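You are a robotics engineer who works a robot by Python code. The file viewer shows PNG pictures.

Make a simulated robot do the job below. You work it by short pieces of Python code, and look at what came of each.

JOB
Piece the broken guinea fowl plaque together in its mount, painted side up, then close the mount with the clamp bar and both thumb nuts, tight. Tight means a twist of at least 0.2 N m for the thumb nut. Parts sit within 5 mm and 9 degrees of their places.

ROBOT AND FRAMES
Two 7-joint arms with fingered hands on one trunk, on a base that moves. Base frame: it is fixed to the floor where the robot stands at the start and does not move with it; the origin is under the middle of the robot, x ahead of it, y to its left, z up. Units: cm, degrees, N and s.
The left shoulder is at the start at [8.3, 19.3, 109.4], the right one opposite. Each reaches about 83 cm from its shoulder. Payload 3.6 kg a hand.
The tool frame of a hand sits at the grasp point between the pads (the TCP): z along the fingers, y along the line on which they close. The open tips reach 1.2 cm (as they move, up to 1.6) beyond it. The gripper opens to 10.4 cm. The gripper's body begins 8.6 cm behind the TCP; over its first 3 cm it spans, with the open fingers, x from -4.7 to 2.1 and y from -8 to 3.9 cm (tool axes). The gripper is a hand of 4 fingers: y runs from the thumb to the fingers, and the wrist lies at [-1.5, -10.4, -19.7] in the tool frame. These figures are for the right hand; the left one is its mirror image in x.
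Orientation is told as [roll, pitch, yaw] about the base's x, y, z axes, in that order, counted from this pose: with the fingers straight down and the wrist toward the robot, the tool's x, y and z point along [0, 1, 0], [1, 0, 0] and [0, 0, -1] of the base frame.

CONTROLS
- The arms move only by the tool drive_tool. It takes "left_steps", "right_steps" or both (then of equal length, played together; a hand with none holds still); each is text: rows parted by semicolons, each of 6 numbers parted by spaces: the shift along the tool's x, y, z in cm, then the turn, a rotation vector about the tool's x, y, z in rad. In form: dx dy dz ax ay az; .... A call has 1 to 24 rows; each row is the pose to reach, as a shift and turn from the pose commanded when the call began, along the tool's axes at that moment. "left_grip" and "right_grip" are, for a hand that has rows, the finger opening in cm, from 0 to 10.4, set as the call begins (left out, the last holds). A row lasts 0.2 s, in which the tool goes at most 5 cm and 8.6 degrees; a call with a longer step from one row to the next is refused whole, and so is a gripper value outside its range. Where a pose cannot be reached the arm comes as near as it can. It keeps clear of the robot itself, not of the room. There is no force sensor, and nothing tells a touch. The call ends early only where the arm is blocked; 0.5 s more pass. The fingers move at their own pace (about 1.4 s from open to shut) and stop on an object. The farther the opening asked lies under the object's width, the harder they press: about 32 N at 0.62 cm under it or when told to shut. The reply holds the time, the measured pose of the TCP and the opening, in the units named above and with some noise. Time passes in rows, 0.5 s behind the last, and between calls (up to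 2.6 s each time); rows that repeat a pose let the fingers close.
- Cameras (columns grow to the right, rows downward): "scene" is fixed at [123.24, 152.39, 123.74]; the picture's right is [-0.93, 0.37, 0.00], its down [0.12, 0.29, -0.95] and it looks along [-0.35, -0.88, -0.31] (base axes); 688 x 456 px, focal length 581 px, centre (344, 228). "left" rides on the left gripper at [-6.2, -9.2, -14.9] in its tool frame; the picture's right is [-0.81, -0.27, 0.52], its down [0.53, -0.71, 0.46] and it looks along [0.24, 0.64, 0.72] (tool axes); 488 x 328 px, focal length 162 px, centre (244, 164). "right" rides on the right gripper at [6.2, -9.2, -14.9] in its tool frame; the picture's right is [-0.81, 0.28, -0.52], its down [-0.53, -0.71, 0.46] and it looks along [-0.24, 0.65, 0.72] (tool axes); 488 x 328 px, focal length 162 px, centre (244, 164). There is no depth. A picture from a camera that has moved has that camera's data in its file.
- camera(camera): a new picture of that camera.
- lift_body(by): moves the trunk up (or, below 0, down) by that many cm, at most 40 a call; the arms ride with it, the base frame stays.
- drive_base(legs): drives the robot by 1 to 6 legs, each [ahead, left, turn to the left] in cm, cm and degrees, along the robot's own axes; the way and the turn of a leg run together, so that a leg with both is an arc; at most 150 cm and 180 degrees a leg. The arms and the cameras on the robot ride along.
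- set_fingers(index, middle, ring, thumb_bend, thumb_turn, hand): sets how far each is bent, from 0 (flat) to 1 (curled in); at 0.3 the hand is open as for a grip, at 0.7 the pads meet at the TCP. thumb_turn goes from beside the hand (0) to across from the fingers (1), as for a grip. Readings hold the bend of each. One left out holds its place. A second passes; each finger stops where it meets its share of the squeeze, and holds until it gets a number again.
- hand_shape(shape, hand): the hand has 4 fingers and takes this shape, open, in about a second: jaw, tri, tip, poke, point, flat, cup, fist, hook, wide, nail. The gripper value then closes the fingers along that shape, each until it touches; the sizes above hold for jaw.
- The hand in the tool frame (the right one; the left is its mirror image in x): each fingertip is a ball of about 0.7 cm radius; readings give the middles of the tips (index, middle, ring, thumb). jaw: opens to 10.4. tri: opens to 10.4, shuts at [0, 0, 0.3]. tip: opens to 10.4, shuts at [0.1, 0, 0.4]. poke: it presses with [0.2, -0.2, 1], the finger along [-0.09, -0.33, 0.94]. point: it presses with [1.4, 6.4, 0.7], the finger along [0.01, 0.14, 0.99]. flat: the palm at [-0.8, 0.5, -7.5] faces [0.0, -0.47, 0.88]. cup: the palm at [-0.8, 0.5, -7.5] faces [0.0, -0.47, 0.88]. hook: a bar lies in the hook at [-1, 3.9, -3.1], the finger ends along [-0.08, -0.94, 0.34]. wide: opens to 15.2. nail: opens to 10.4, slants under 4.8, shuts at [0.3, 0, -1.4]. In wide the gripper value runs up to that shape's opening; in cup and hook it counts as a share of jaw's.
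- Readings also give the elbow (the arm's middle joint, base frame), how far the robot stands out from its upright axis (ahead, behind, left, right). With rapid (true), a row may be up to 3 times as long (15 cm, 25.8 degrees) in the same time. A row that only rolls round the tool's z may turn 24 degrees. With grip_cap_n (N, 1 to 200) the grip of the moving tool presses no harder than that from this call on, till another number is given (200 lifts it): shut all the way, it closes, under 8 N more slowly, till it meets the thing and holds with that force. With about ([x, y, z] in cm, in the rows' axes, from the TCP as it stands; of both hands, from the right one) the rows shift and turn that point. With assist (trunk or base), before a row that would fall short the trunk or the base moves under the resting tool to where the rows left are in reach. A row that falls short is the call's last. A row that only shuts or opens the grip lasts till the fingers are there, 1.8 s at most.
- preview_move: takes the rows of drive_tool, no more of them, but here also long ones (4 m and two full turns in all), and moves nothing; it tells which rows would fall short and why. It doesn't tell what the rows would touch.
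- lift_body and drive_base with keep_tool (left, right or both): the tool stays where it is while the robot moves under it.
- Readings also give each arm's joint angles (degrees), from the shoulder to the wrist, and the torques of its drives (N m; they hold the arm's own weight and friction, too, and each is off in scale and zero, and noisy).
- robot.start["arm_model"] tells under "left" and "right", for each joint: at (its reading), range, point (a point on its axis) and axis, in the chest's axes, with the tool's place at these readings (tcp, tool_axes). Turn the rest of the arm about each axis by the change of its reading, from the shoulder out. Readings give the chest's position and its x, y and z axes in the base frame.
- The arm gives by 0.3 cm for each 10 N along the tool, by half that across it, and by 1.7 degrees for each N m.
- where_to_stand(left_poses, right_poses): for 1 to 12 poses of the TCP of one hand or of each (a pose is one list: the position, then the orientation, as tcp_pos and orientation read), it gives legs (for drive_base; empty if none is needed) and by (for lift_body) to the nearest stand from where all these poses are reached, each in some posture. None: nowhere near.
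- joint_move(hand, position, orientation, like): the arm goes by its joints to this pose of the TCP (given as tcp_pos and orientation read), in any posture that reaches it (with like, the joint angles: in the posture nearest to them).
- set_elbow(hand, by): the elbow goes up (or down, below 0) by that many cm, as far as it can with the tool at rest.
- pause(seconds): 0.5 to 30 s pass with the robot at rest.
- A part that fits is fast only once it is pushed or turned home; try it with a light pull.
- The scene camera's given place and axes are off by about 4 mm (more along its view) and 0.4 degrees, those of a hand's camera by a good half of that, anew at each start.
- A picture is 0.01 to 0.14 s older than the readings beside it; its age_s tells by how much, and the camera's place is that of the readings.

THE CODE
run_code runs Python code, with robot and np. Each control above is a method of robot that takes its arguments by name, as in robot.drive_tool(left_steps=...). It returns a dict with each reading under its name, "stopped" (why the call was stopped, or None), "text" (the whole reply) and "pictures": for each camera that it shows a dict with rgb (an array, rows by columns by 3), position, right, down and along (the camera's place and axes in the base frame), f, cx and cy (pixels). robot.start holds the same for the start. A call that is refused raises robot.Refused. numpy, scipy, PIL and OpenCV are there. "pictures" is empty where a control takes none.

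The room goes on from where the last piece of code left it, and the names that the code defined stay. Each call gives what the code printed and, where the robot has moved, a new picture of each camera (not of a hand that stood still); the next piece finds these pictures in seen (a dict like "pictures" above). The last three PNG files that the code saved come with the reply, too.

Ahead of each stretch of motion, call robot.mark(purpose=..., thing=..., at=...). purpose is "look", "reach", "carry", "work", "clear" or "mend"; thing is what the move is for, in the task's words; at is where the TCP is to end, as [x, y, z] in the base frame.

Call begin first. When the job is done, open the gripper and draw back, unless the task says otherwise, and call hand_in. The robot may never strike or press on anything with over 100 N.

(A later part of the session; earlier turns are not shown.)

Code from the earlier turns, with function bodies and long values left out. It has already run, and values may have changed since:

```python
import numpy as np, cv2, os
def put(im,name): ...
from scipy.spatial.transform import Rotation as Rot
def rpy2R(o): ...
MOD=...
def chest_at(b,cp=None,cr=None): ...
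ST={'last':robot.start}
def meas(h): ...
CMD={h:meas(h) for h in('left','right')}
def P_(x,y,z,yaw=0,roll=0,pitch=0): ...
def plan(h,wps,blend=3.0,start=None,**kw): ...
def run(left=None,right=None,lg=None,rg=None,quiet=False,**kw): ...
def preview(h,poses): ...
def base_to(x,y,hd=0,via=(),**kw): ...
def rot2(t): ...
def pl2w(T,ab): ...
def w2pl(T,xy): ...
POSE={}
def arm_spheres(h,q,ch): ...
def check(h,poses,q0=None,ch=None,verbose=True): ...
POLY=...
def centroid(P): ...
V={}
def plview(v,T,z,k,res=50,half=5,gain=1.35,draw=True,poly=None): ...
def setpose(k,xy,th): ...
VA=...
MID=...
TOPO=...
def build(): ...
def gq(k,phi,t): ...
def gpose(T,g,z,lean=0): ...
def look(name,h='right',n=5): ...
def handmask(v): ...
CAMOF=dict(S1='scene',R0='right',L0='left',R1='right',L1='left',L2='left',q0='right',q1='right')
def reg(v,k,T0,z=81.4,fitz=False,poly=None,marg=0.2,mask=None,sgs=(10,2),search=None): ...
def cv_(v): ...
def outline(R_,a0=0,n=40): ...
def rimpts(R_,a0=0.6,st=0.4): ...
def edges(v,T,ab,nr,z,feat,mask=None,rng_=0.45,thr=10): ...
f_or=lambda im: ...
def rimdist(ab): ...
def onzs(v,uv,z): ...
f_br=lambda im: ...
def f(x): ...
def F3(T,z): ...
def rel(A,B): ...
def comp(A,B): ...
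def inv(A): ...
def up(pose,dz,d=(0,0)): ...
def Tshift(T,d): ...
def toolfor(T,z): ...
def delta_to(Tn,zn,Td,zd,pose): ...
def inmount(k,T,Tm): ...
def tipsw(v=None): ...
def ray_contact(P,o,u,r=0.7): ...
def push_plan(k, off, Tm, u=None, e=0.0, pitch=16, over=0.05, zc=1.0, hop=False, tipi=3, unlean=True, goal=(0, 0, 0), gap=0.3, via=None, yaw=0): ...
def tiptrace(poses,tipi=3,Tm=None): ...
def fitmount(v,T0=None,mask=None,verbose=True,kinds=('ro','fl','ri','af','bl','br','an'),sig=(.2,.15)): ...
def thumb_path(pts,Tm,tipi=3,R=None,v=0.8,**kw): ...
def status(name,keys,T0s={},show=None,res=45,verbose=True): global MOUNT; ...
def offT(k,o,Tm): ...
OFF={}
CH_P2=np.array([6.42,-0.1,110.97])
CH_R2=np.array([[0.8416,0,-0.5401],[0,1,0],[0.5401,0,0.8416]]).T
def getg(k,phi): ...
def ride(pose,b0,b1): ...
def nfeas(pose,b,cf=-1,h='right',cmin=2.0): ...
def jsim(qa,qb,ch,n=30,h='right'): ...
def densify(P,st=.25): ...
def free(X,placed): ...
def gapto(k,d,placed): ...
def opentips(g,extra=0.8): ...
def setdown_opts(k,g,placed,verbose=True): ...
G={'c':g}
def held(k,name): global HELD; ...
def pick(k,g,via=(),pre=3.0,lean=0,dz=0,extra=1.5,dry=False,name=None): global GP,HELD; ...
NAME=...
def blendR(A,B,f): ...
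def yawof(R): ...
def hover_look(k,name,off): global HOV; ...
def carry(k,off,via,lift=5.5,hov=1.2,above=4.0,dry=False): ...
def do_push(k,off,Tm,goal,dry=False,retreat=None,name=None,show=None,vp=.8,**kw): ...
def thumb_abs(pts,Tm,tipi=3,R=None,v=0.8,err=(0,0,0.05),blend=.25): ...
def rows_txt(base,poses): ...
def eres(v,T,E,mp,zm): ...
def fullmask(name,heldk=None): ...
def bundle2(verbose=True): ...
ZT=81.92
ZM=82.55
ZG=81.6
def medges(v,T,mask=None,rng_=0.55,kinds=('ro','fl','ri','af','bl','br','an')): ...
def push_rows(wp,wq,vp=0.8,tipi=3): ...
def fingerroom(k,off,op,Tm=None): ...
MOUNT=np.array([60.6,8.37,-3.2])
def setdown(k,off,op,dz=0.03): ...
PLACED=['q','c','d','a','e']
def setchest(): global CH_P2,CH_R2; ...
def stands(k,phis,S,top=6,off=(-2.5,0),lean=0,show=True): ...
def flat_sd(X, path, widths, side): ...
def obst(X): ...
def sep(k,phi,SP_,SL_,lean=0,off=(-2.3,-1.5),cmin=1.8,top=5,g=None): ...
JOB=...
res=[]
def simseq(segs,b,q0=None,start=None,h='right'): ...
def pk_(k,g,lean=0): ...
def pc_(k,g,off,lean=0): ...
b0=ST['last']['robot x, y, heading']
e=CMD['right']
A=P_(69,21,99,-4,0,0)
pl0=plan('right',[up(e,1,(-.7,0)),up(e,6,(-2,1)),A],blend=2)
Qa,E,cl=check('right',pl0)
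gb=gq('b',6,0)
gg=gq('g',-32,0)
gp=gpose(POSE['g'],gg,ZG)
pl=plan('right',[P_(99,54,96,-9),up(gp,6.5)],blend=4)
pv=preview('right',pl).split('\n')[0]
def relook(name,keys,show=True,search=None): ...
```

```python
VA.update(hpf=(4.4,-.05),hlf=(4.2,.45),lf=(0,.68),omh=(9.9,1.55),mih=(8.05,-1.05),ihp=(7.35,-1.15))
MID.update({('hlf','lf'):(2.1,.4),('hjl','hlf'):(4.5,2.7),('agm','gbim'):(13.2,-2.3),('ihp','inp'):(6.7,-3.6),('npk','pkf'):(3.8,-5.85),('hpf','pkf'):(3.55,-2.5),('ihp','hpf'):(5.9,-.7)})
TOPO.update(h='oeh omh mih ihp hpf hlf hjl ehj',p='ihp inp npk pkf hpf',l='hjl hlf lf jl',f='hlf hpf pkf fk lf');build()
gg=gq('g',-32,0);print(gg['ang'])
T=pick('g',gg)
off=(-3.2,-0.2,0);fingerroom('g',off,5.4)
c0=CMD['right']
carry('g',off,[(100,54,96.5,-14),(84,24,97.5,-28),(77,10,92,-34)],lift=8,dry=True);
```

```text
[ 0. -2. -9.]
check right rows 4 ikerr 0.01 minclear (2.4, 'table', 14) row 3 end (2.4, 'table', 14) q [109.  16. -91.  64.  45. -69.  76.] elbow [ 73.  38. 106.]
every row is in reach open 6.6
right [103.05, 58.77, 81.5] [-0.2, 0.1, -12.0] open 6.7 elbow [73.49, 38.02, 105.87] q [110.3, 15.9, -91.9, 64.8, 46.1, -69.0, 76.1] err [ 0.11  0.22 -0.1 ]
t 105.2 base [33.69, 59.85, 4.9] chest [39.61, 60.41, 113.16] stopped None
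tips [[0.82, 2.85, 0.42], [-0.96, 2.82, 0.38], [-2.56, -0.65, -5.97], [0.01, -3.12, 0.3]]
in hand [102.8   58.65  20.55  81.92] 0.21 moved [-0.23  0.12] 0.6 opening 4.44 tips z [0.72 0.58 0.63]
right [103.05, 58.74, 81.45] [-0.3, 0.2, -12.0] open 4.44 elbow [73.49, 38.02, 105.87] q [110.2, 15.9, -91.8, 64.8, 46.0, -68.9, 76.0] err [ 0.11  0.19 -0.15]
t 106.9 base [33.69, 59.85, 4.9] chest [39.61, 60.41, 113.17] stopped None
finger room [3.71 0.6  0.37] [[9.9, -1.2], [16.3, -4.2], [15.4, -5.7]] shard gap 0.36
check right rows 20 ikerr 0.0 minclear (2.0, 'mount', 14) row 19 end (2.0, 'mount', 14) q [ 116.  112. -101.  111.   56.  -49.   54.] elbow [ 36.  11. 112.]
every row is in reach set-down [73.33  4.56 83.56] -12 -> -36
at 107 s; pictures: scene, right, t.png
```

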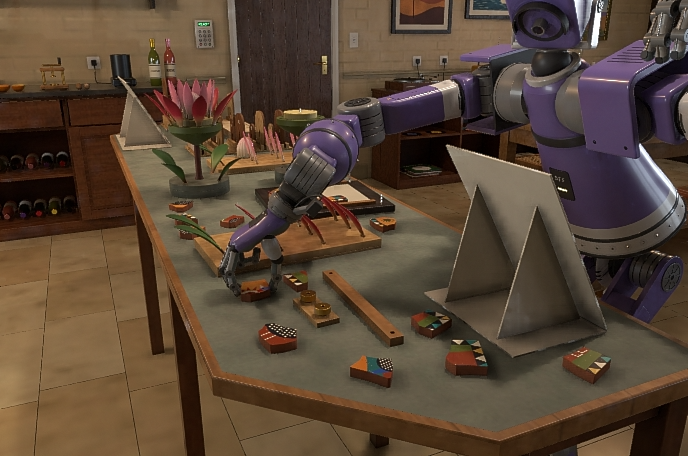

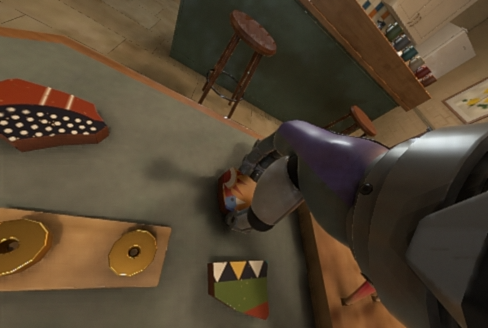

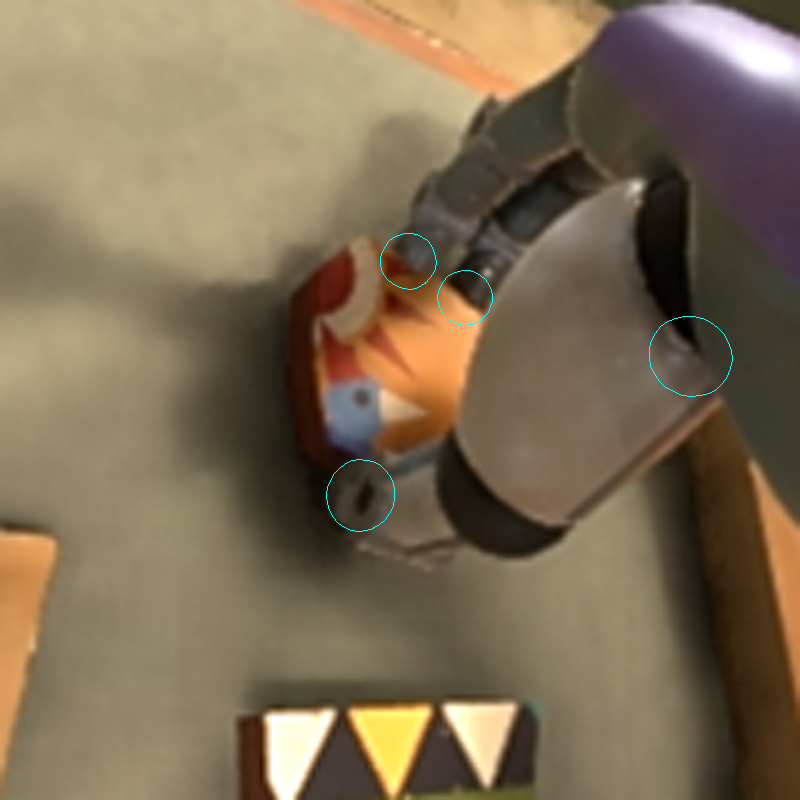

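```python
off=(-3.25,-0.25,0)
carry('g',off,[(100,54,96.5,-14),(84,24,97.5,-28),(77,10,92,-34)],lift=8,hov=1.9,above=4.5)
```

```text
check right rows 20 ikerr 0.0 minclear (2.7, 'mount', 14) row 19 end (2.7, 'mount', 14) q [ 116.  113. -100.  111.   57.  -50.   53.] elbow [ 36.  11. 112.]
every row is in reach set-down [73.27  4.51 83.56] -12 -> -36
right [73.23, 4.63, 85.41] [-0.3, 0.2, -35.8] open 4.35 elbow [36.0, 10.7, 112.57] q [114.6, 112.9, -98.1, 111.3, 57.2, -49.6, 53.4] err [-0.04  0.12 -0.05]
t 111.4 base [33.7, 59.85, 4.9] chest [39.7, 60.44, 112.93] stopped None
mount [60.54  8.59 -3.48] {'ro': (112, -0.01), 'fl': (20, -0.02), 'af': (26, -0.02), 'bl': (24, -0.02), 'br': (27, -0.01)}
hover: pred [-3.21 -0.29  0.23] seen [-2.93 -0.29  1.78] 0.068 height 1.85 opening 4.35 want (-3.25, -0.25, 0)
    q [ 0.12  0.07 -0.31] 0.14 was [ 0.12  0.04 -0.1 ]
    c [0.16 0.04 0.33] 0.04 was [ 0.1  -0.03  0.1 ]
    d [0.07 0.11 0.46] 0.03 was [0.07 0.12 0.6 ]
    a [0.04 0.16 2.51] 0.05 was [0.  0.1 3. ]
    e [ 0.14 -0.01  1.64] 0.06 was [0.05 0.05 0.8 ]
at 111 s; pictures: scene, right
```

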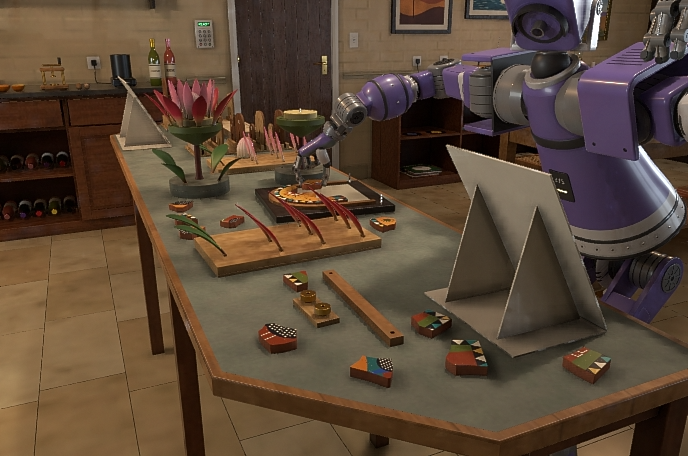

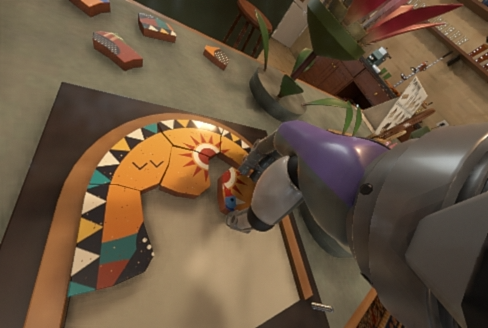

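```python
Tm1=HOV[2].copy()
Tm,og=setdown('g',off,5.5)
def avgT(*Ts):
    Ts=np.array(Ts);th=Ts[:,2].mean();c=np.mean([pl2w(T,[13,0]) for T in Ts],0);return np.r_[c-rot2(th)@[13,0],th]
MOUNT=avgT(Tm,Tm1,MOUNT);print(MOUNT)
assert np.abs(og-off)[:2].max()<.4
Tm,o=do_push('g',og,MOUNT,(0.08,0.12,0),pitch=16,zc=0.85,gap=.3,over=.2,show=(8,26,-11,11))
```

```text
right [73.12, 4.71, 83.62] [-0.3, 0.1, -37.5] open 4.35 elbow [36.19, 10.56, 112.5] q [114.0, 112.1, -101.1, 111.4, 53.2, -48.0, 58.8] err [ 0.16  0.14 -0.02]
t 112.4 base [33.69, 59.85, 4.9] chest [39.69, 60.44, 112.93] stopped None
tips [[0.92, 3.41, 0.46], [-0.83, 3.44, 0.34], [-2.51, -0.68, -5.73], [-0.1, -3.57, 0.28]]
mount [60.66  8.27 -3.03] {'ro': (112, 0.02), 'fl': (20, 0.0), 'af': (26, 0.0), 'bl': (19, 0.04), 'br': (27, 0.06)}
g [-3.46 -0.2  -0.68] 0.051
tips [[9.6, -0.99, 0.84], [15.94, -4.1, 0.64], [14.97, -5.55, 0.77]]
[60.6   8.41 -3.24]
push g ball [ 8.6  -3.43] -> [12.34 -3.14] contact angle -27 thumb now [ 9.68 -1.09] err [0.13 0.11 0.01]
check right rows 13 ikerr 0.01 minclear (0.5, 'mount', 14) row 2 end (0.5, 'mount', 14) q [ 120.  114. -111.  113.   25.  -41.   78.] elbow [ 35.  11. 111.]
every row is in reach
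right [75.53, 2.55, 84.7] [0.0, -16.2, -37.6] open 5.45 elbow [35.05, 11.17, 111.02] q [123.0, 114.2, -113.6, 113.2, 24.0, -41.2, 77.7] err [0.2  0.04 0.06]
t 116.7 base [33.69, 59.85, 4.9] chest [39.73, 60.36, 113.41] stopped None
mount [60.67  8.39 -3.21] {'ro': (84, -0.02), 'fl': (22, 0.0), 'af': (26, 0.02)}
q [ 0.08  0.05 -0.07] 0.117
c [0.08 0.01 0.18] 0.044
d [0.02 0.11 0.39] 0.05
a [-0.04  0.15  2.34] 0.105
e [ 0.07 -0.01  1.82] 0.084
g [-0.1   0.03  7.33] 0.049
thumb [12.35 -3.06] 0.906791800515137
at 117 s; pictures: scene, right, o1.png
```

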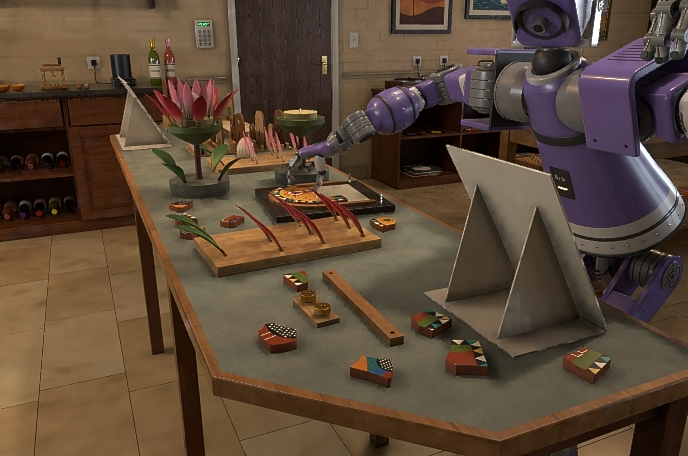

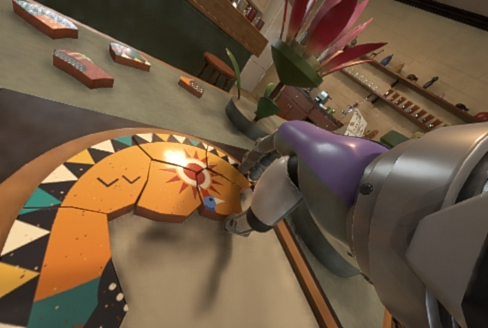

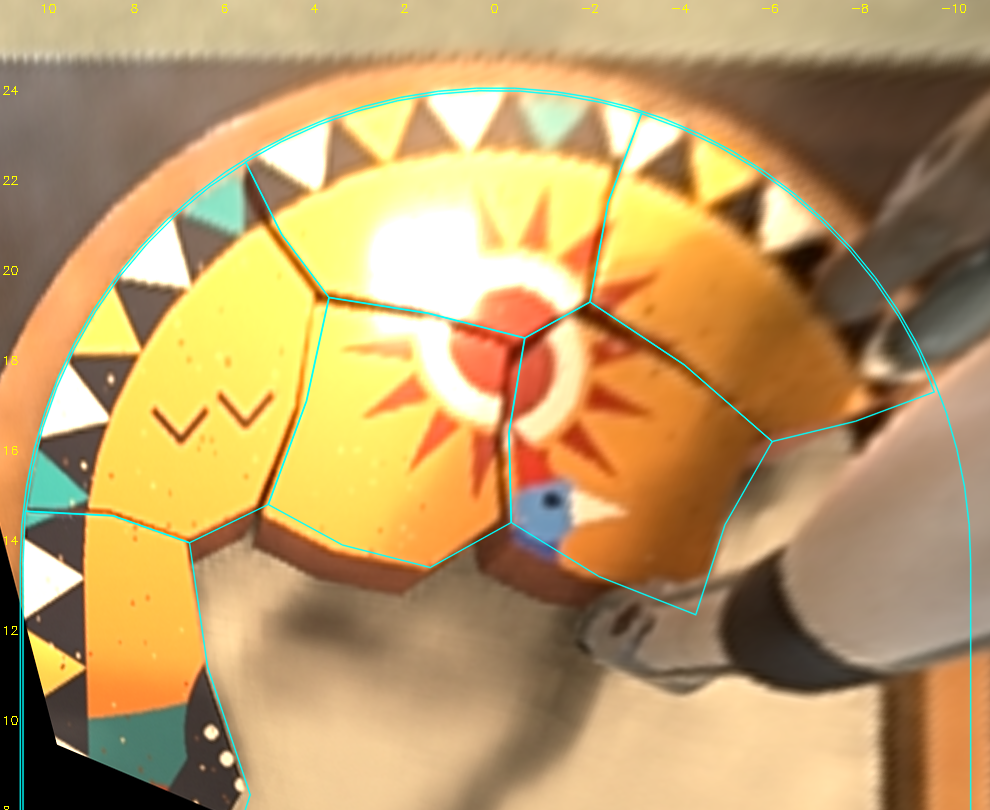

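```python
PLACED=['q','c','d','a','e','g']
def Rp_(yaw,pitch=16): return rpy2R([0,0,yaw])@Rot.from_euler('x',-pitch,degrees=True).as_matrix()
def tip_rows(pts,Tm,tipi=3,v=1.5,blend=.3,err=None,start=None,v1=.3,v0=.8):
    # pts: (a,b,z,R)
    pc,Rc=start or CMD['right'];tl=np.array(ST['last']['right_fingertips'][tipi])
    if err is None: err=meas('right')[0]-CMD['right'][0];err=err*.7
    wp=[(np.r_[pl2w(Tm,p[:2]),ZM+p[2]]-err,p[3]) for p in pts]
    return [(p-R_@tl,R_) for p,R_ in plan('right',wp,blend=blend,start=(pc+Rc@tl,Rc),v=v,w=8,v0=v0,v1=v1,acc=.6)]
pl=tip_rows([(11.3,-3.6,.9,Rp_(-28)),(10.9,-5.3,.9,Rp_(-10)),(11.8,-6.4,.9,Rp_(5)),(12.75,-6.35,.9,Rp_(15))],MOUNT,v=3,v0=2,v1=1.5)
pl+=tip_rows([(13.2,-5.27,.9,Rp_(15))],MOUNT,v=.5,start=pl[-1]);pl+=[pl[-1]]
e=pl[-1];pl+=plan('right',[up(e,0.3,(-.15,-.4)),up(e,4,(-2,-.3))],start=e,blend=.4,v0=.6)
tiptrace(pl);check('right',pl);pv=preview('right',pl).split('\n')[0];print(pv)
```

```text
[[11.5, -3.4, 0.9], [18.0, -5.9, 2.6], [17.2, -7.4, 2.7]]
[[11.1, -4.0, 0.9], [17.8, -5.6, 2.6], [17.2, -7.2, 2.7]]
[[10.9, -4.8, 0.9], [17.8, -5.4, 2.6], [17.4, -7.1, 2.7]]
[[10.9, -5.5, 0.9], [17.7, -5.2, 2.6], [17.6, -6.9, 2.7]]
[[11.3, -6.0, 0.9], [18.1, -4.8, 2.6], [18.1, -6.6, 2.7]]
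[[11.7, -6.4, 0.9], [18.3, -4.5, 2.6], [18.6, -6.3, 2.7]]
[[12.2, -6.4, 0.9], [18.6, -3.9, 2.6], [19.0, -5.6, 2.7]]
[[12.6, -6.4, 0.9], [18.8, -3.4, 2.6], [19.4, -5.1, 2.7]]
[[12.8, -6.0, 0.9], [19.0, -3.0, 2.6], [19.5, -4.7, 2.7]]
[[12.9, -5.6, 0.9], [19.1, -2.6, 2.6], [19.7, -4.3, 2.7]]
[[13.1, -5.3, 0.9], [19.3, -2.3, 2.6], [19.8, -4.0, 2.7]]
[[13.1, -5.3, 0.9], [19.3, -2.3, 2.6], [19.8, -4.0, 2.7]]
[[12.6, -5.7, 1.8], [18.8, -2.7, 3.5], [19.4, -4.4, 3.6]]
[[11.7, -5.7, 3.6], [17.9, -2.7, 5.3], [18.5, -4.4, 5.4]]
[[11.1, -5.7, 4.9], [17.3, -2.7, 6.6], [17.8, -4.4, 6.7]]
check right rows 15 ikerr 0.01 minclear (0.4, 'mount', 14) row 1 end (4.5, 'mount', 14) q [ 49. 116. -71.  87.  30.  38.  65.] elbow [ 43.  12. 123.]
every row is in reach
at 117 s; pictures: scene
```

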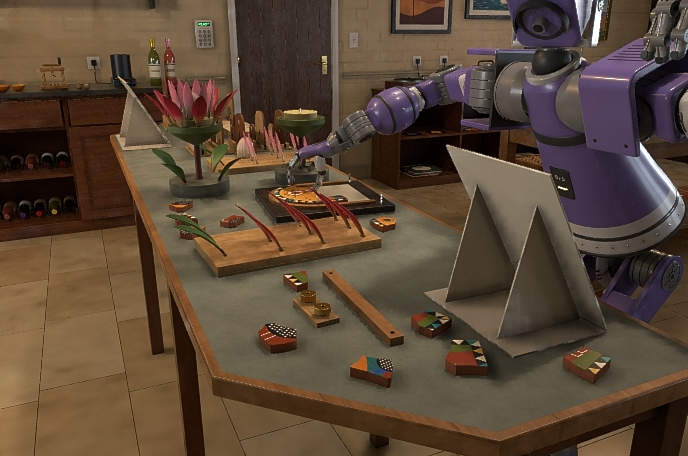

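```python
def tipsat(op): hw=op/2+.75;return [[.92,hw-.03,.4],[-.85,hw,.4],[-2.5,-.7,-5.6],[0,-hw-.08,.3]]
def tip_rows(pts,Tm,tipi=3,v=1.5,blend=.3,err=None,start=None,v1=.3,v0=.8,op=None):
    pc,Rc=start or CMD['right'];tl=np.array((tipsat(op) if op else ST['last']['right_fingertips'])[tipi])
    if err is None: err=meas('right')[0]-CMD['right'][0];err=err*.7
    wp=[(np.r_[pl2w(Tm,p[:2]),ZM+p[2]]-err,p[3]) for p in pts]
    return [(p-R_@tl,R_) for p,R_ in plan('right',wp,blend=blend,start=(pc+Rc@tl,Rc),v=v,w=8,v0=v0,v1=v1,acc=.6)]
def tiptrace(poses,tipi=3,Tm=None,op=None):
    tl=np.array(tipsat(op) if op else ST['last']['right_fingertips'])
    for p,R in poses:
        X=p+tl@R.T;print(np.c_[w2pl(MOUNT if Tm is None else Tm,X[:,:2]),X[:,2]-ZM][[3,0,1]].round(1).tolist())
for yw,pt in[(0,11),(-5,11),(5,10)]:
    pl=tip_rows([(10.5,-4.2,.9,Rp_(-25,13)),(10.9,-5.6,.9,Rp_(-15,pt)),(11.8,-6.4,.9,Rp_(-7,pt)),(12.75,-6.35,.9,Rp_(yw,pt))],MOUNT,v=3,v0=2,v1=1.5,op=7.6)
    pl+=tip_rows([(13.2,-5.3,.9,Rp_(yw,pt))],MOUNT,v=.5,start=pl[-1],op=7.6);pl+=[pl[-1]]
    e=pl[-1];pl+=plan('right',[up(e,0.3,(-.15,-.4)),(up(e,4.5,(-2,-.3))[0],Rp_(yw+8,0))],start=e,blend=.4,v0=.6)
    Q,E,cl=check('right',pl);print(Q[:,4:].round().tolist())
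```

```text
check right rows 15 ikerr 0.02 minclear (0.6, 'mount', 14) row 0 end (6.3, 'mount', 14) q [107. 107. -88.  86. 116. -47. -35.] elbow [ 39.  10. 114.]
[[31.0, -34.0, 69.0], [41.0, -25.0, 58.0], [56.0, -16.0, 43.0], [97.0, -5.0, 7.0], [115.0, -15.0, -21.0], [121.0, -20.0, -33.0], [126.0, -24.0, -41.0], [125.0, -23.0, -40.0], [124.0, -23.0, -38.0], [123.0, -22.0, -37.0], [123.0, -22.0, -37.0], [122.0, -26.0, -37.0], [119.0, -34.0, -36.0], [117.0, -42.0, -35.0], [116.0, -47.0, -35.0]]
check right rows 14 ikerr 0.02 minclear (0.6, 'mount', 14) row 0 end (6.3, 'mount', 14) q [102. 108. -85.  87. 114. -43. -28.] elbow [ 39.  10. 115.]
[[31.0, -34.0, 69.0], [42.0, -24.0, 57.0], [58.0, -15.0, 42.0], [98.0, -5.0, 5.0], [114.0, -14.0, -20.0], [119.0, -19.0, -30.0], [118.0, -18.0, -28.0], [117.0, -18.0, -26.0], [116.0, -17.0, -25.0], [116.0, -17.0, -25.0], [116.0, -21.0, -26.0], [115.0, -30.0, -27.0], [114.0, -38.0, -28.0], [114.0, -43.0, -28.0]]
check right rows 15 ikerr 0.01 minclear (0.6, 'mount', 14) row 0 end (6.2, 'mount', 14) q [109. 106. -89.  84. 119. -49. -42.] elbow [ 40.  10. 114.]
[[31.0, -33.0, 68.0], [44.0, -23.0, 55.0], [67.0, -12.0, 34.0], [110.0, -12.0, -12.0], [121.0, -20.0, -31.0], [127.0, -25.0, -42.0], [131.0, -29.0, -49.0], [130.0, -28.0, -48.0], [129.0, -28.0, -47.0], [129.0, -27.0, -46.0], [129.0, -27.0, -46.0], [127.0, -31.0, -46.0], [123.0, -38.0, -43.0], [120.0, -45.0, -42.0], [119.0, -49.0, -42.0]]
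at 117 s; pictures: none, as the robot has not moved
```

```python
R_=CMD['right'][1]
pl=tip_rows([(12.0,-2.6,.88,R_),(12.45,-1.0,.88,R_),(12.75,-.75,.88,R_)],MOUNT,v=1.2,v0=.8,v1=.6)
pl+=tip_rows([(13.56,-1.0,.88,R_)],MOUNT,v=.45,start=pl[-1]);pl+=[pl[-1]]
e=pl[-1];pl+=plan('right',[up(e,0.3,(-.4,.1)),(up(e,4.5,(-2,1.5))[0],Rp_(-28,3))],start=e,blend=.4,v0=.6)
tiptrace(pl);Q,E,cl=check('right',pl);pv=preview('right',pl).split('\n')[0];print(pv);assert 'every' in pv
robot.mark(purpose='work',thing=NAME['g']+': press it square',at=e[0].round(1).tolist())
run(right=pl)
Tm,o=status('gq',PLACED,{'g':(0,.05,2)},show=(6,26,-12,12))
```

```text
[[12.0, -2.3, 0.8], [18.1, -5.4, 2.6], [17.1, -6.8, 2.7]]
[[12.2, -1.3, 0.8], [18.4, -4.4, 2.6], [17.4, -5.9, 2.7]]
[[12.6, -0.8, 0.8], [18.8, -3.9, 2.6], [17.8, -5.3, 2.7]]
[[13.0, -0.9, 0.8], [19.2, -4.0, 2.6], [18.2, -5.5, 2.7]]
[[13.4, -1.0, 0.8], [19.6, -4.1, 2.6], [18.6, -5.6, 2.7]]
[[13.4, -1.0, 0.8], [19.6, -4.1, 2.6], [18.6, -5.6, 2.7]]
[[12.8, -0.9, 1.5], [19.1, -3.9, 3.1], [18.1, -5.4, 3.3]]
[[12.3, -0.7, 2.8], [18.7, -3.5, 4.0], [17.8, -5.0, 4.1]]
[[11.7, -0.4, 4.3], [18.2, -2.9, 5.0], [17.4, -4.5, 5.1]]
[[11.2, -0.2, 5.4], [17.9, -2.5, 5.8], [17.1, -4.1, 5.9]]
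[[10.9, -0.1, 6.1], [17.7, -2.2, 6.3], [16.9, -3.8, 6.4]]
check right rows 11 ikerr 0.01 minclear (0.4, 'mount', 14) row 0 end (6.1, 'mount', 14) q [114. 114. -94. 114.  61. -48.  45.] elbow [ 35.  11. 113.]
every row is in reach
right [74.59, 5.91, 89.22] [-0.1, -3.0, -28.0] open 5.45 elbow [35.42, 11.06, 113.56] q [113.5, 113.9, -92.9, 113.4, 61.2, -47.8, 45.2] err [-0.05 -0.1   0.1 ]
t 119.3 base [33.69, 59.85, 4.9] chest [39.72, 60.36, 113.41] stopped None
mount [60.42  8.29 -3.19] {'ro': (110, -0.0), 'fl': (25, -0.01), 'af': (15, -0.03), 'bl': (37, -0.03), 'br': (26, -0.01)}
q [ 0.19  0.09 -0.01] 0.03
c [0.22 0.01 0.86] 0.035
d [0.14 0.12 0.25] 0.026
a [0.1  0.18 2.37] 0.032
e [0.21 0.01 1.67] 0.049
g [ 0.26 -0.09  0.18] 0.04
at 119 s; pictures: scene, right, o1.png
```

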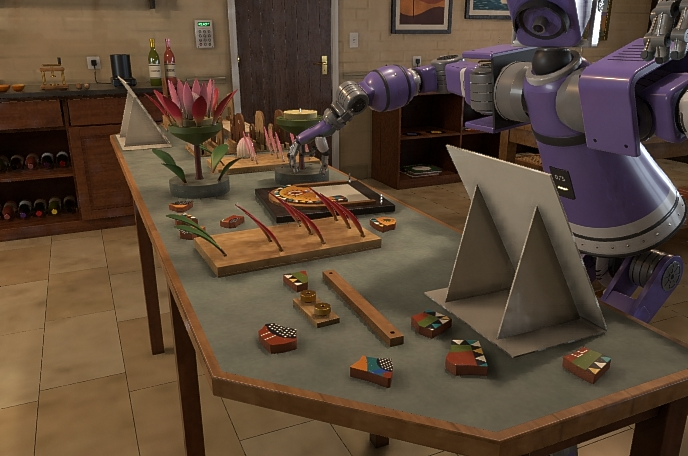

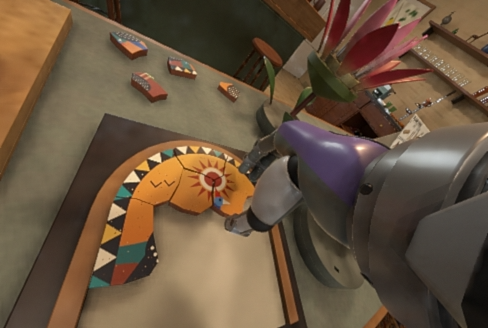

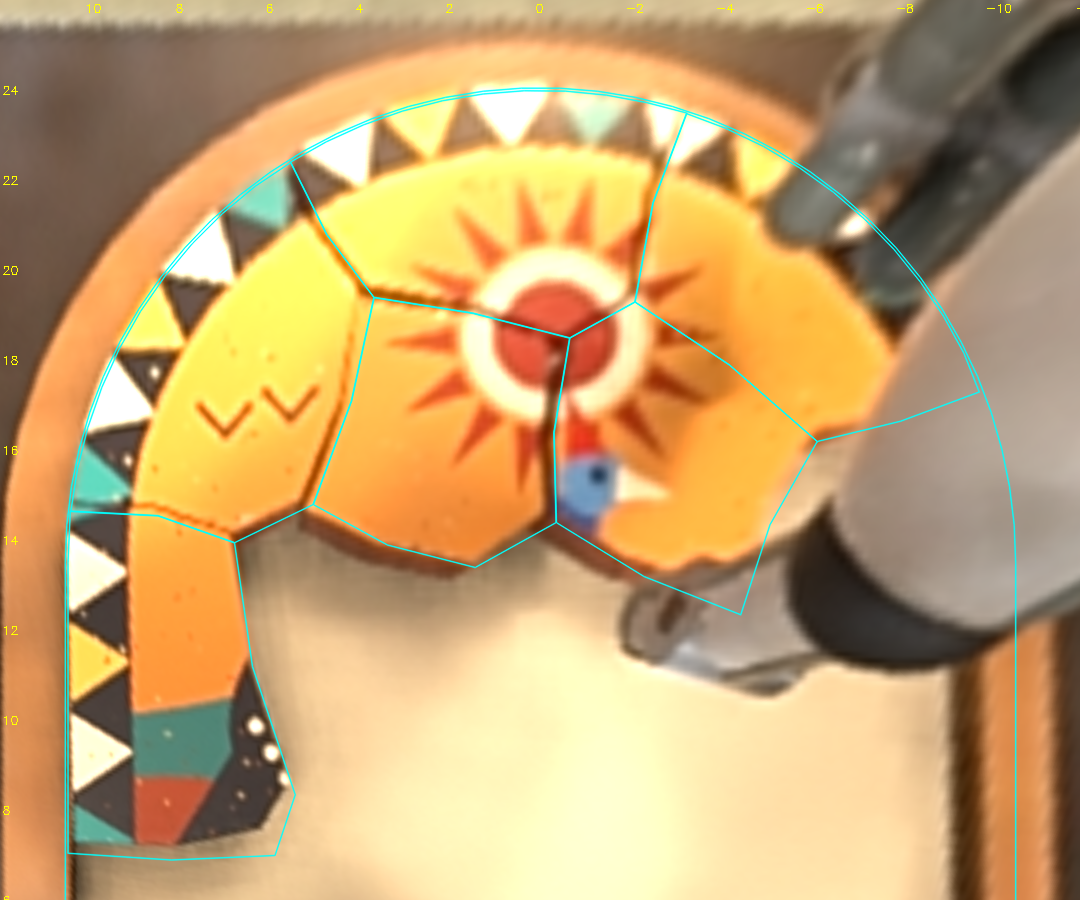

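```python
for k in PLACED: OFF[k]=o[k][0]-[.06,0,0]
VA['ehj']=(7.25,6.1);MID[('ehj','ej')]=(7.0,8.3);build()
for phi in(4,8,12):
    for t_ in(-.6,-.3,0,.3):
        g=gq('b',phi,t_);print(phi,t_,round(g['cost']),g['ang'],round(g['w'],2),g['tips'].round(1).tolist())
gb=gq('b',8,-0.2);setdown_opts('b',gb,PLACED)
for n in('ag','ah','eh'):
    print(n,reg(cv_(V[n]),'b',POSE['b'],z=ZT,mask=handmask(V[n]))[1:])
print(pl2w(POSE['b'],centroid(POLY['b'])),POSE['b'][2])
via=[P_(70,14,91,15),P_(66,27,90,75)]
pick('b',gb,via=via,dry=True);
```

```text
4 -0.6 24 [ 9. 10. 16.] 6.09 [[10.0, -8.7], [17.2, -7.3], [17.8, -9.1]]
4 -0.3 16 [ 9. 10. 16.] 6.07 [[10.0, -8.4], [17.1, -7.0], [17.7, -8.8]]
4 0 15 [ 9. 10. 16.] 6.05 [[9.9, -8.1], [17.1, -6.7], [17.6, -8.5]]
4 0.3 16 [ 9. 10. 16.] 6.02 [[9.8, -7.8], [17.0, -6.4], [17.5, -8.2]]
8 -0.6 21 [-8.  6. 12.] 6.05 [[10.0, -9.0], [17.1, -7.1], [17.7, -8.8]]
8 -0.3 19 [ 5.  6. 12.] 5.99 [[10.0, -8.7], [17.1, -6.8], [17.6, -8.5]]
8 0 11 [ 5.  6. 12.] 5.97 [[9.9, -8.4], [17.0, -6.5], [17.5, -8.2]]
8 0.3 12 [ 5.  6. 12.] 5.95 [[9.9, -8.1], [16.9, -6.2], [17.4, -7.9]]
12 -0.6 22 [-12.   2.   8.] 6.07 [[10.0, -9.2], [17.1, -6.8], [17.6, -8.5]]
12 -0.3 21 [-12.   2.   8.] 5.98 [[10.0, -8.9], [17.0, -6.5], [17.5, -8.2]]
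12 0 20 [1. 2. 8.] 5.93 [[10.0, -8.6], [16.9, -6.2], [17.4, -8.0]]
12 0.3 26 [1. 5. 2.] 5.91 [[9.9, -8.3], [16.9, -5.9], [17.3, -7.7]]
b 8 open 7.0 (dir,s,gap@1,contact angle,thumb room,centre a) [(-15.0, 6.8, 0.05, -4.0, 2.9, 7.0), (-10.0, 5.1, 0.14, 21.0, 2.7, 8.6), (-5.0, 3.6, 0.14, 18.0, 2.3, 10.0)]
ag (array([64.85, 32.56, 86.17, 81.92]), np.float64(0.016489236838251542))
ah (array([65.05, 32.23, 86.19, 81.92]), np.float64(0.10680566176818107))
eh (array([64.92, 33.01, 87.04, 81.92]), np.float64(0.04298838282155781))
[65.03 32.8 ] 86.70947840556904
check right rows 19 ikerr 0.0 minclear (2.4, 'table', 14) row 18 end (2.4, 'table', 14) q [ 114.   98. -107.  125.  115.  -57.  -79.] elbow [ 44.  10. 112.]
every row is in reach open 7.7
at 119 s; pictures: scene
```

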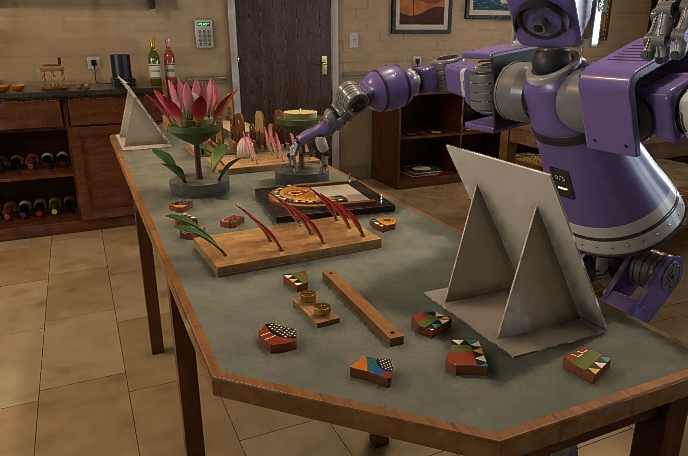

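```python
setpose('b',(64.97,32.72),86.5);ZG=81.65
gb=gq('b',6,-0.2);print(gb['ang'],gb['tips'])
T=pick('b',gb,via=via)
off=(-3.3,0.4,0);fingerroom('b',off,6.6)
carry('b',off,[(66,20,90,65),(69,7,90,20)],lift=6,hov=1.9,above=4.5,dry=True);
```

```text
[ 7.  8. 14.] [[ 9.96 -8.45]
 [17.08 -6.8 ]
 [17.59 -8.53]]
check right rows 19 ikerr 0.0 minclear (2.5, 'table', 14) row 18 end (2.5, 'table', 14) q [ 114.   99. -107.  126.  115.  -56.  -77.] elbow [ 43.  10. 112.]
every row is in reach open 7.8
right [65.12, 32.78, 81.49] [-0.3, 0.1, 92.3] open 7.87 elbow [42.99, 9.94, 111.43] q [110.8, 99.9, -102.7, 126.5, 115.6, -55.7, -77.2] err [-0.05 -0.   -0.16]
t 123.5 base [33.69, 59.85, 4.9] chest [39.67, 60.46, 112.84] stopped None
tips [[0.92, 2.96, 0.4], [-0.83, 3.5, 0.27], [-2.51, -0.65, -5.52], [-0.06, -3.96, 0.3]]
in hand [65.03 32.36 84.96 81.92] 0.116 moved [ 0.06 -0.36] -1.5 opening 5.81 tips z [0.8  0.68 0.82]
right [65.11, 32.78, 81.53] [-0.3, 0.1, 92.3] open 5.81 elbow [42.99, 9.94, 111.43] q [110.9, 99.9, -102.7, 126.5, 115.6, -55.7, -77.2] err [-0.06 -0.   -0.12]
t 125.0 base [33.69, 59.85, 4.9] chest [39.66, 60.47, 112.84] stopped None
finger room [1.81 0.11 1.16] [[6.6, -8.0], [14.6, -6.1], [14.8, -7.8]] shard gap 0.45
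check right rows 16 ikerr 0.0 minclear (2.7, 'mount', 14) row 15 end (2.7, 'mount', 14) q [113. 113. -98.  88. 116. -42. -38.] elbow [ 36.  11. 113.]
every row is in reach set-down [70.85  0.3  83.64] 93 -> 4
at 125 s; pictures: scene, right, t.png
```

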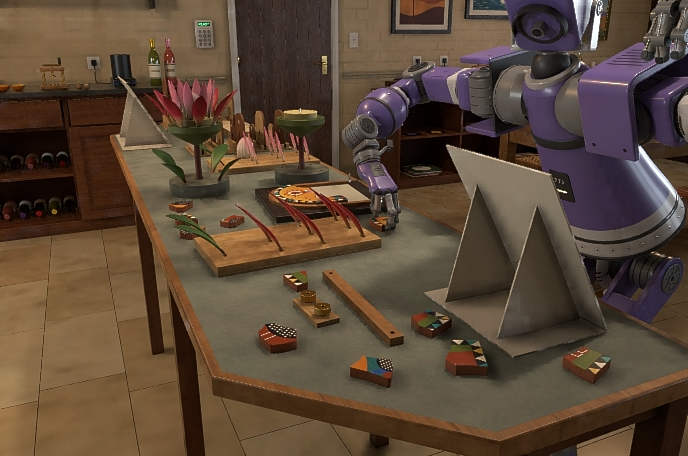

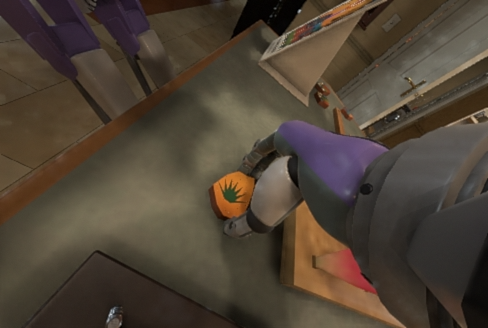

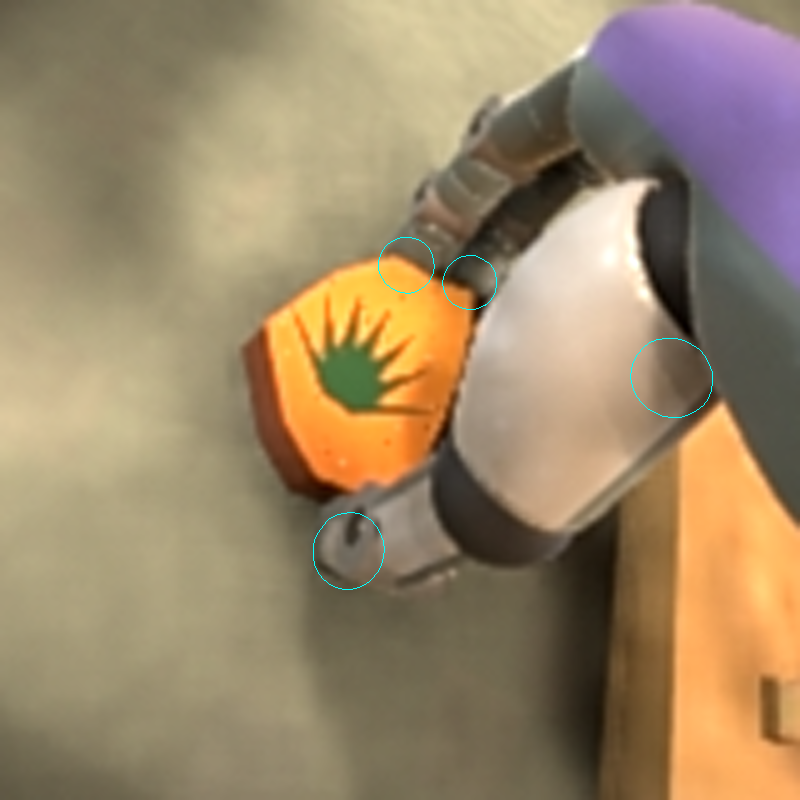

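```python
off=(-3.8,0.27,0);fingerroom('b',off,6.6)
carry('b',off,[(66,20,90,65),(69,7,90,20)],lift=6,hov=1.9,above=4.5)
```

```text
finger room [1.68 0.47 1.67] [[6.1, -8.2], [14.1, -6.2], [14.3, -8.0]] shard gap 0.32
check right rows 16 ikerr 0.0 minclear (2.7, 'mount', 14) row 15 end (2.7, 'mount', 14) q [113. 114. -98.  89. 117. -42. -38.] elbow [ 35.  11. 113.]
every row is in reach set-down [70.34  0.2  83.64] 93 -> 4
right [70.39, 0.3, 85.49] [-0.4, -0.1, 4.2] open 5.16 elbow [35.23, 10.9, 112.81] q [113.5, 114.5, -98.8, 89.1, 116.2, -41.8, -38.2] err [ 0.05  0.1  -0.05]
t 128.6 base [33.69, 59.85, 4.9] chest [39.72, 60.3, 112.96] stopped None
mount [60.66  8.34 -3.21] {'ro': (90, -0.01), 'fl': (22, 0.03), 'af': (13, 0.01), 'bl': (41, 0.02), 'br': (17, 0.02)}
hover: pred [-3.83  0.43  0.06] seen [-3.85  0.37 -2.14] 0.096 height 1.85 opening 5.16 want (-3.8, 0.27, 0)
    q [ 0.05 -0.04 -0.09] 0.02 was [ 0.13  0.09 -0.01]
    c [-0.   -0.07 -0.54] 0.08 was [0.16 0.01 0.86]
    d [-0.    0.04  0.34] 0.02 was [0.08 0.12 0.25]
    a [-0.06  0.07  2.14] 0.02 was [0.04 0.18 2.37]
    e [ 0.04 -0.04  1.46] 0.03 was [0.15 0.01 1.67]
    g [ 0.09 -0.2   0.03] 0.02 was [ 0.2  -0.09  0.18]
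at 129 s; pictures: scene, right
```

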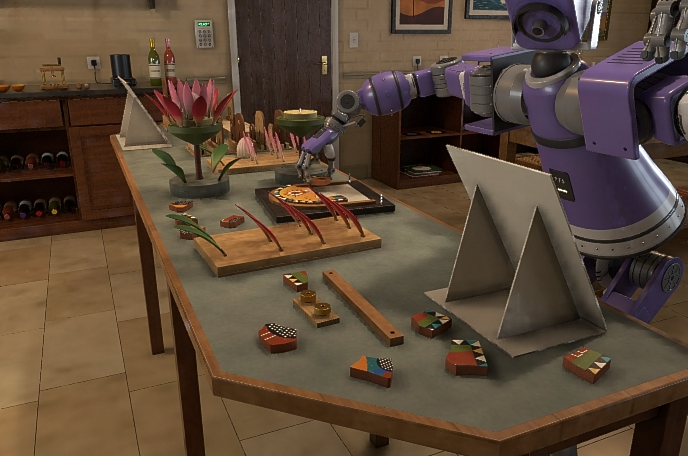

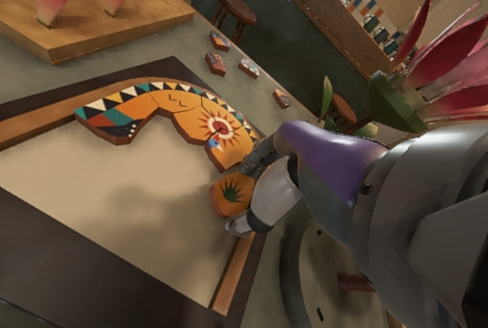

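```python
off=(-3.9,0.22,-0.5)
Tm,ob=setdown('b',off,6.5)
MOUNT=avgT(Tm,HOV[2],MOUNT,MOUNT);print(MOUNT)
do_push('b',ob,MOUNT,(0.1,-0.12,0),pitch=13,zc=0.85,gap=.3,over=.22,dry=True);
```

```text
right [70.37, 0.22, 83.71] [-0.4, -0.2, 5.4] open 5.16 elbow [35.79, 10.85, 112.36] q [115.1, 113.3, -102.7, 87.2, 118.8, -40.3, -42.6] err [ 0.08  0.15 -0.01]
t 129.7 base [33.69, 59.85, 4.9] chest [39.71, 60.3, 112.96] stopped None
tips [[0.91, 4.05, 0.43], [-0.72, 4.07, 0.38], [-2.48, -0.71, -5.56], [-0.01, -4.09, 0.26]]
mount [60.75  8.31 -3.03] {'ro': (87, -0.01), 'fl': (19, 0.03), 'af': (14, 0.02), 'bl': (41, 0.04), 'br': (16, 0.03)}
b [-3.99  0.2  -0.57] 0.077
tips [[5.99, -8.19, 0.92], [13.91, -6.08, 0.77], [14.17, -7.69, 0.83]]
[60.65  8.37 -3.18]
push b ball [ 5.78 -7.37] -> [10.08 -7.74] contact angle 17 thumb now [ 6.11 -8.22] err [ 0.08  0.17 -0.  ]
check right rows 12 ikerr 0.01 minclear (0.7, 'mount', 14) row 2 end (0.7, 'mount', 14) q [ 128.  114. -112.   85.  130.  -34.  -55.] elbow [ 36.  11. 110.]
every row is in reach
[[6.0, -8.4, 0.9], [13.9, -6.2, 1.3], [14.2, -7.8, 1.4]]
[[6.0, -8.4, 0.9], [13.9, -6.2, 2.0], [14.1, -7.8, 2.1]]
[[6.0, -8.4, 0.9], [13.7, -6.2, 2.5], [14.0, -7.8, 2.6]]
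[[5.4, -7.5, 0.9], [13.1, -5.4, 2.5], [13.4, -7.0, 2.6]]
[[6.1, -7.6, 0.9], [13.9, -5.4, 2.5], [14.1, -7.0, 2.6]]
[[6.9, -7.7, 0.9], [14.6, -5.5, 2.5], [14.9, -7.1, 2.6]]
[[7.7, -7.7, 0.9], [15.4, -5.6, 2.5], [15.7, -7.2, 2.6]]
[[8.5, -7.8, 0.9], [16.2, -5.6, 2.5], [16.5, -7.3, 2.6]]
[[9.2, -7.8, 0.9], [16.9, -5.7, 2.5], [17.2, -7.3, 2.6]]
[[9.7, -7.9, 0.9], [17.4, -5.7, 2.5], [17.7, -7.4, 2.6]]
[[10.0, -7.9, 0.9], [17.7, -5.8, 2.5], [18.0, -7.4, 2.6]]
[[10.0, -7.9, 0.9], [17.7, -5.8, 2.5], [18.0, -7.4, 2.6]]
at 131 s; pictures: scene, right
```

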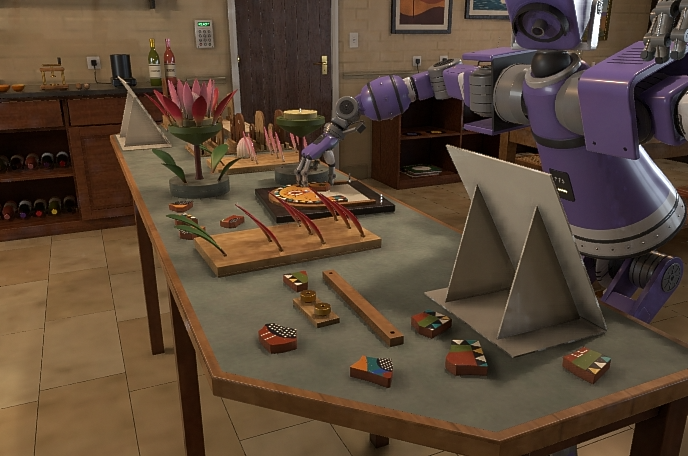

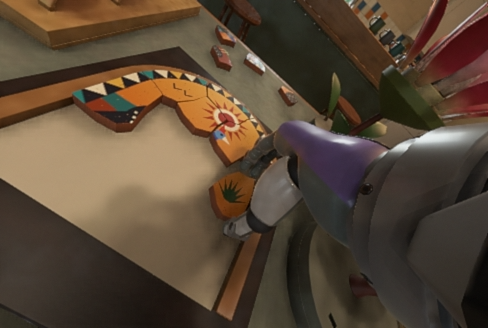

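```python
Tm,o=do_push('b',ob,MOUNT,(0.1,-0.12,0),pitch=13,zc=0.85,gap=.3,over=.22,retreat=3.5,show=(6,26,-12,12))
```

```text
push b ball [ 5.78 -7.37] -> [10.08 -7.74] contact angle 17 thumb now [ 6.11 -8.22] err [ 0.08  0.17 -0.  ]
check right rows 15 ikerr 0.01 minclear (0.7, 'mount', 14) row 2 end (4.2, 'mount', 14) q [ 123.  119. -103.   90.  126.  -38.  -51.] elbow [ 33.  12. 111.]
every row is in reach
right [71.97, 0.72, 88.23] [-0.1, -12.8, 5.7] open 6.67 elbow [32.75, 11.86, 111.2] q [122.8, 118.6, -102.9, 90.3, 126.1, -38.3, -50.3] err [-0.06  0.13  0.15]
t 134.6 base [33.69, 59.85, 4.9] chest [39.69, 60.32, 112.96] stopped None
mount [60.62  8.44 -2.82] {'ro': (82, 0.03), 'fl': (22, 0.05), 'af': (13, 0.0), 'bl': (39, 0.06), 'br': (19, 0.05)}
q [-0.04 -0.08 -0.45] 0.031
c [-0.12 -0.17 -0.48] 0.048
d [-0.08  0.06  0.17] 0.022
a [-0.15  0.06  1.88] 0.018
e [-0.06  0.    1.26] 0.026
g [-0.03 -0.2  -0.64] 0.025
b [-0.09 -0.1  -2.07] 0.231
thumb [ 7.83 -7.74] 4.520345218336857
at 135 s; pictures: scene, right, o1.png
```

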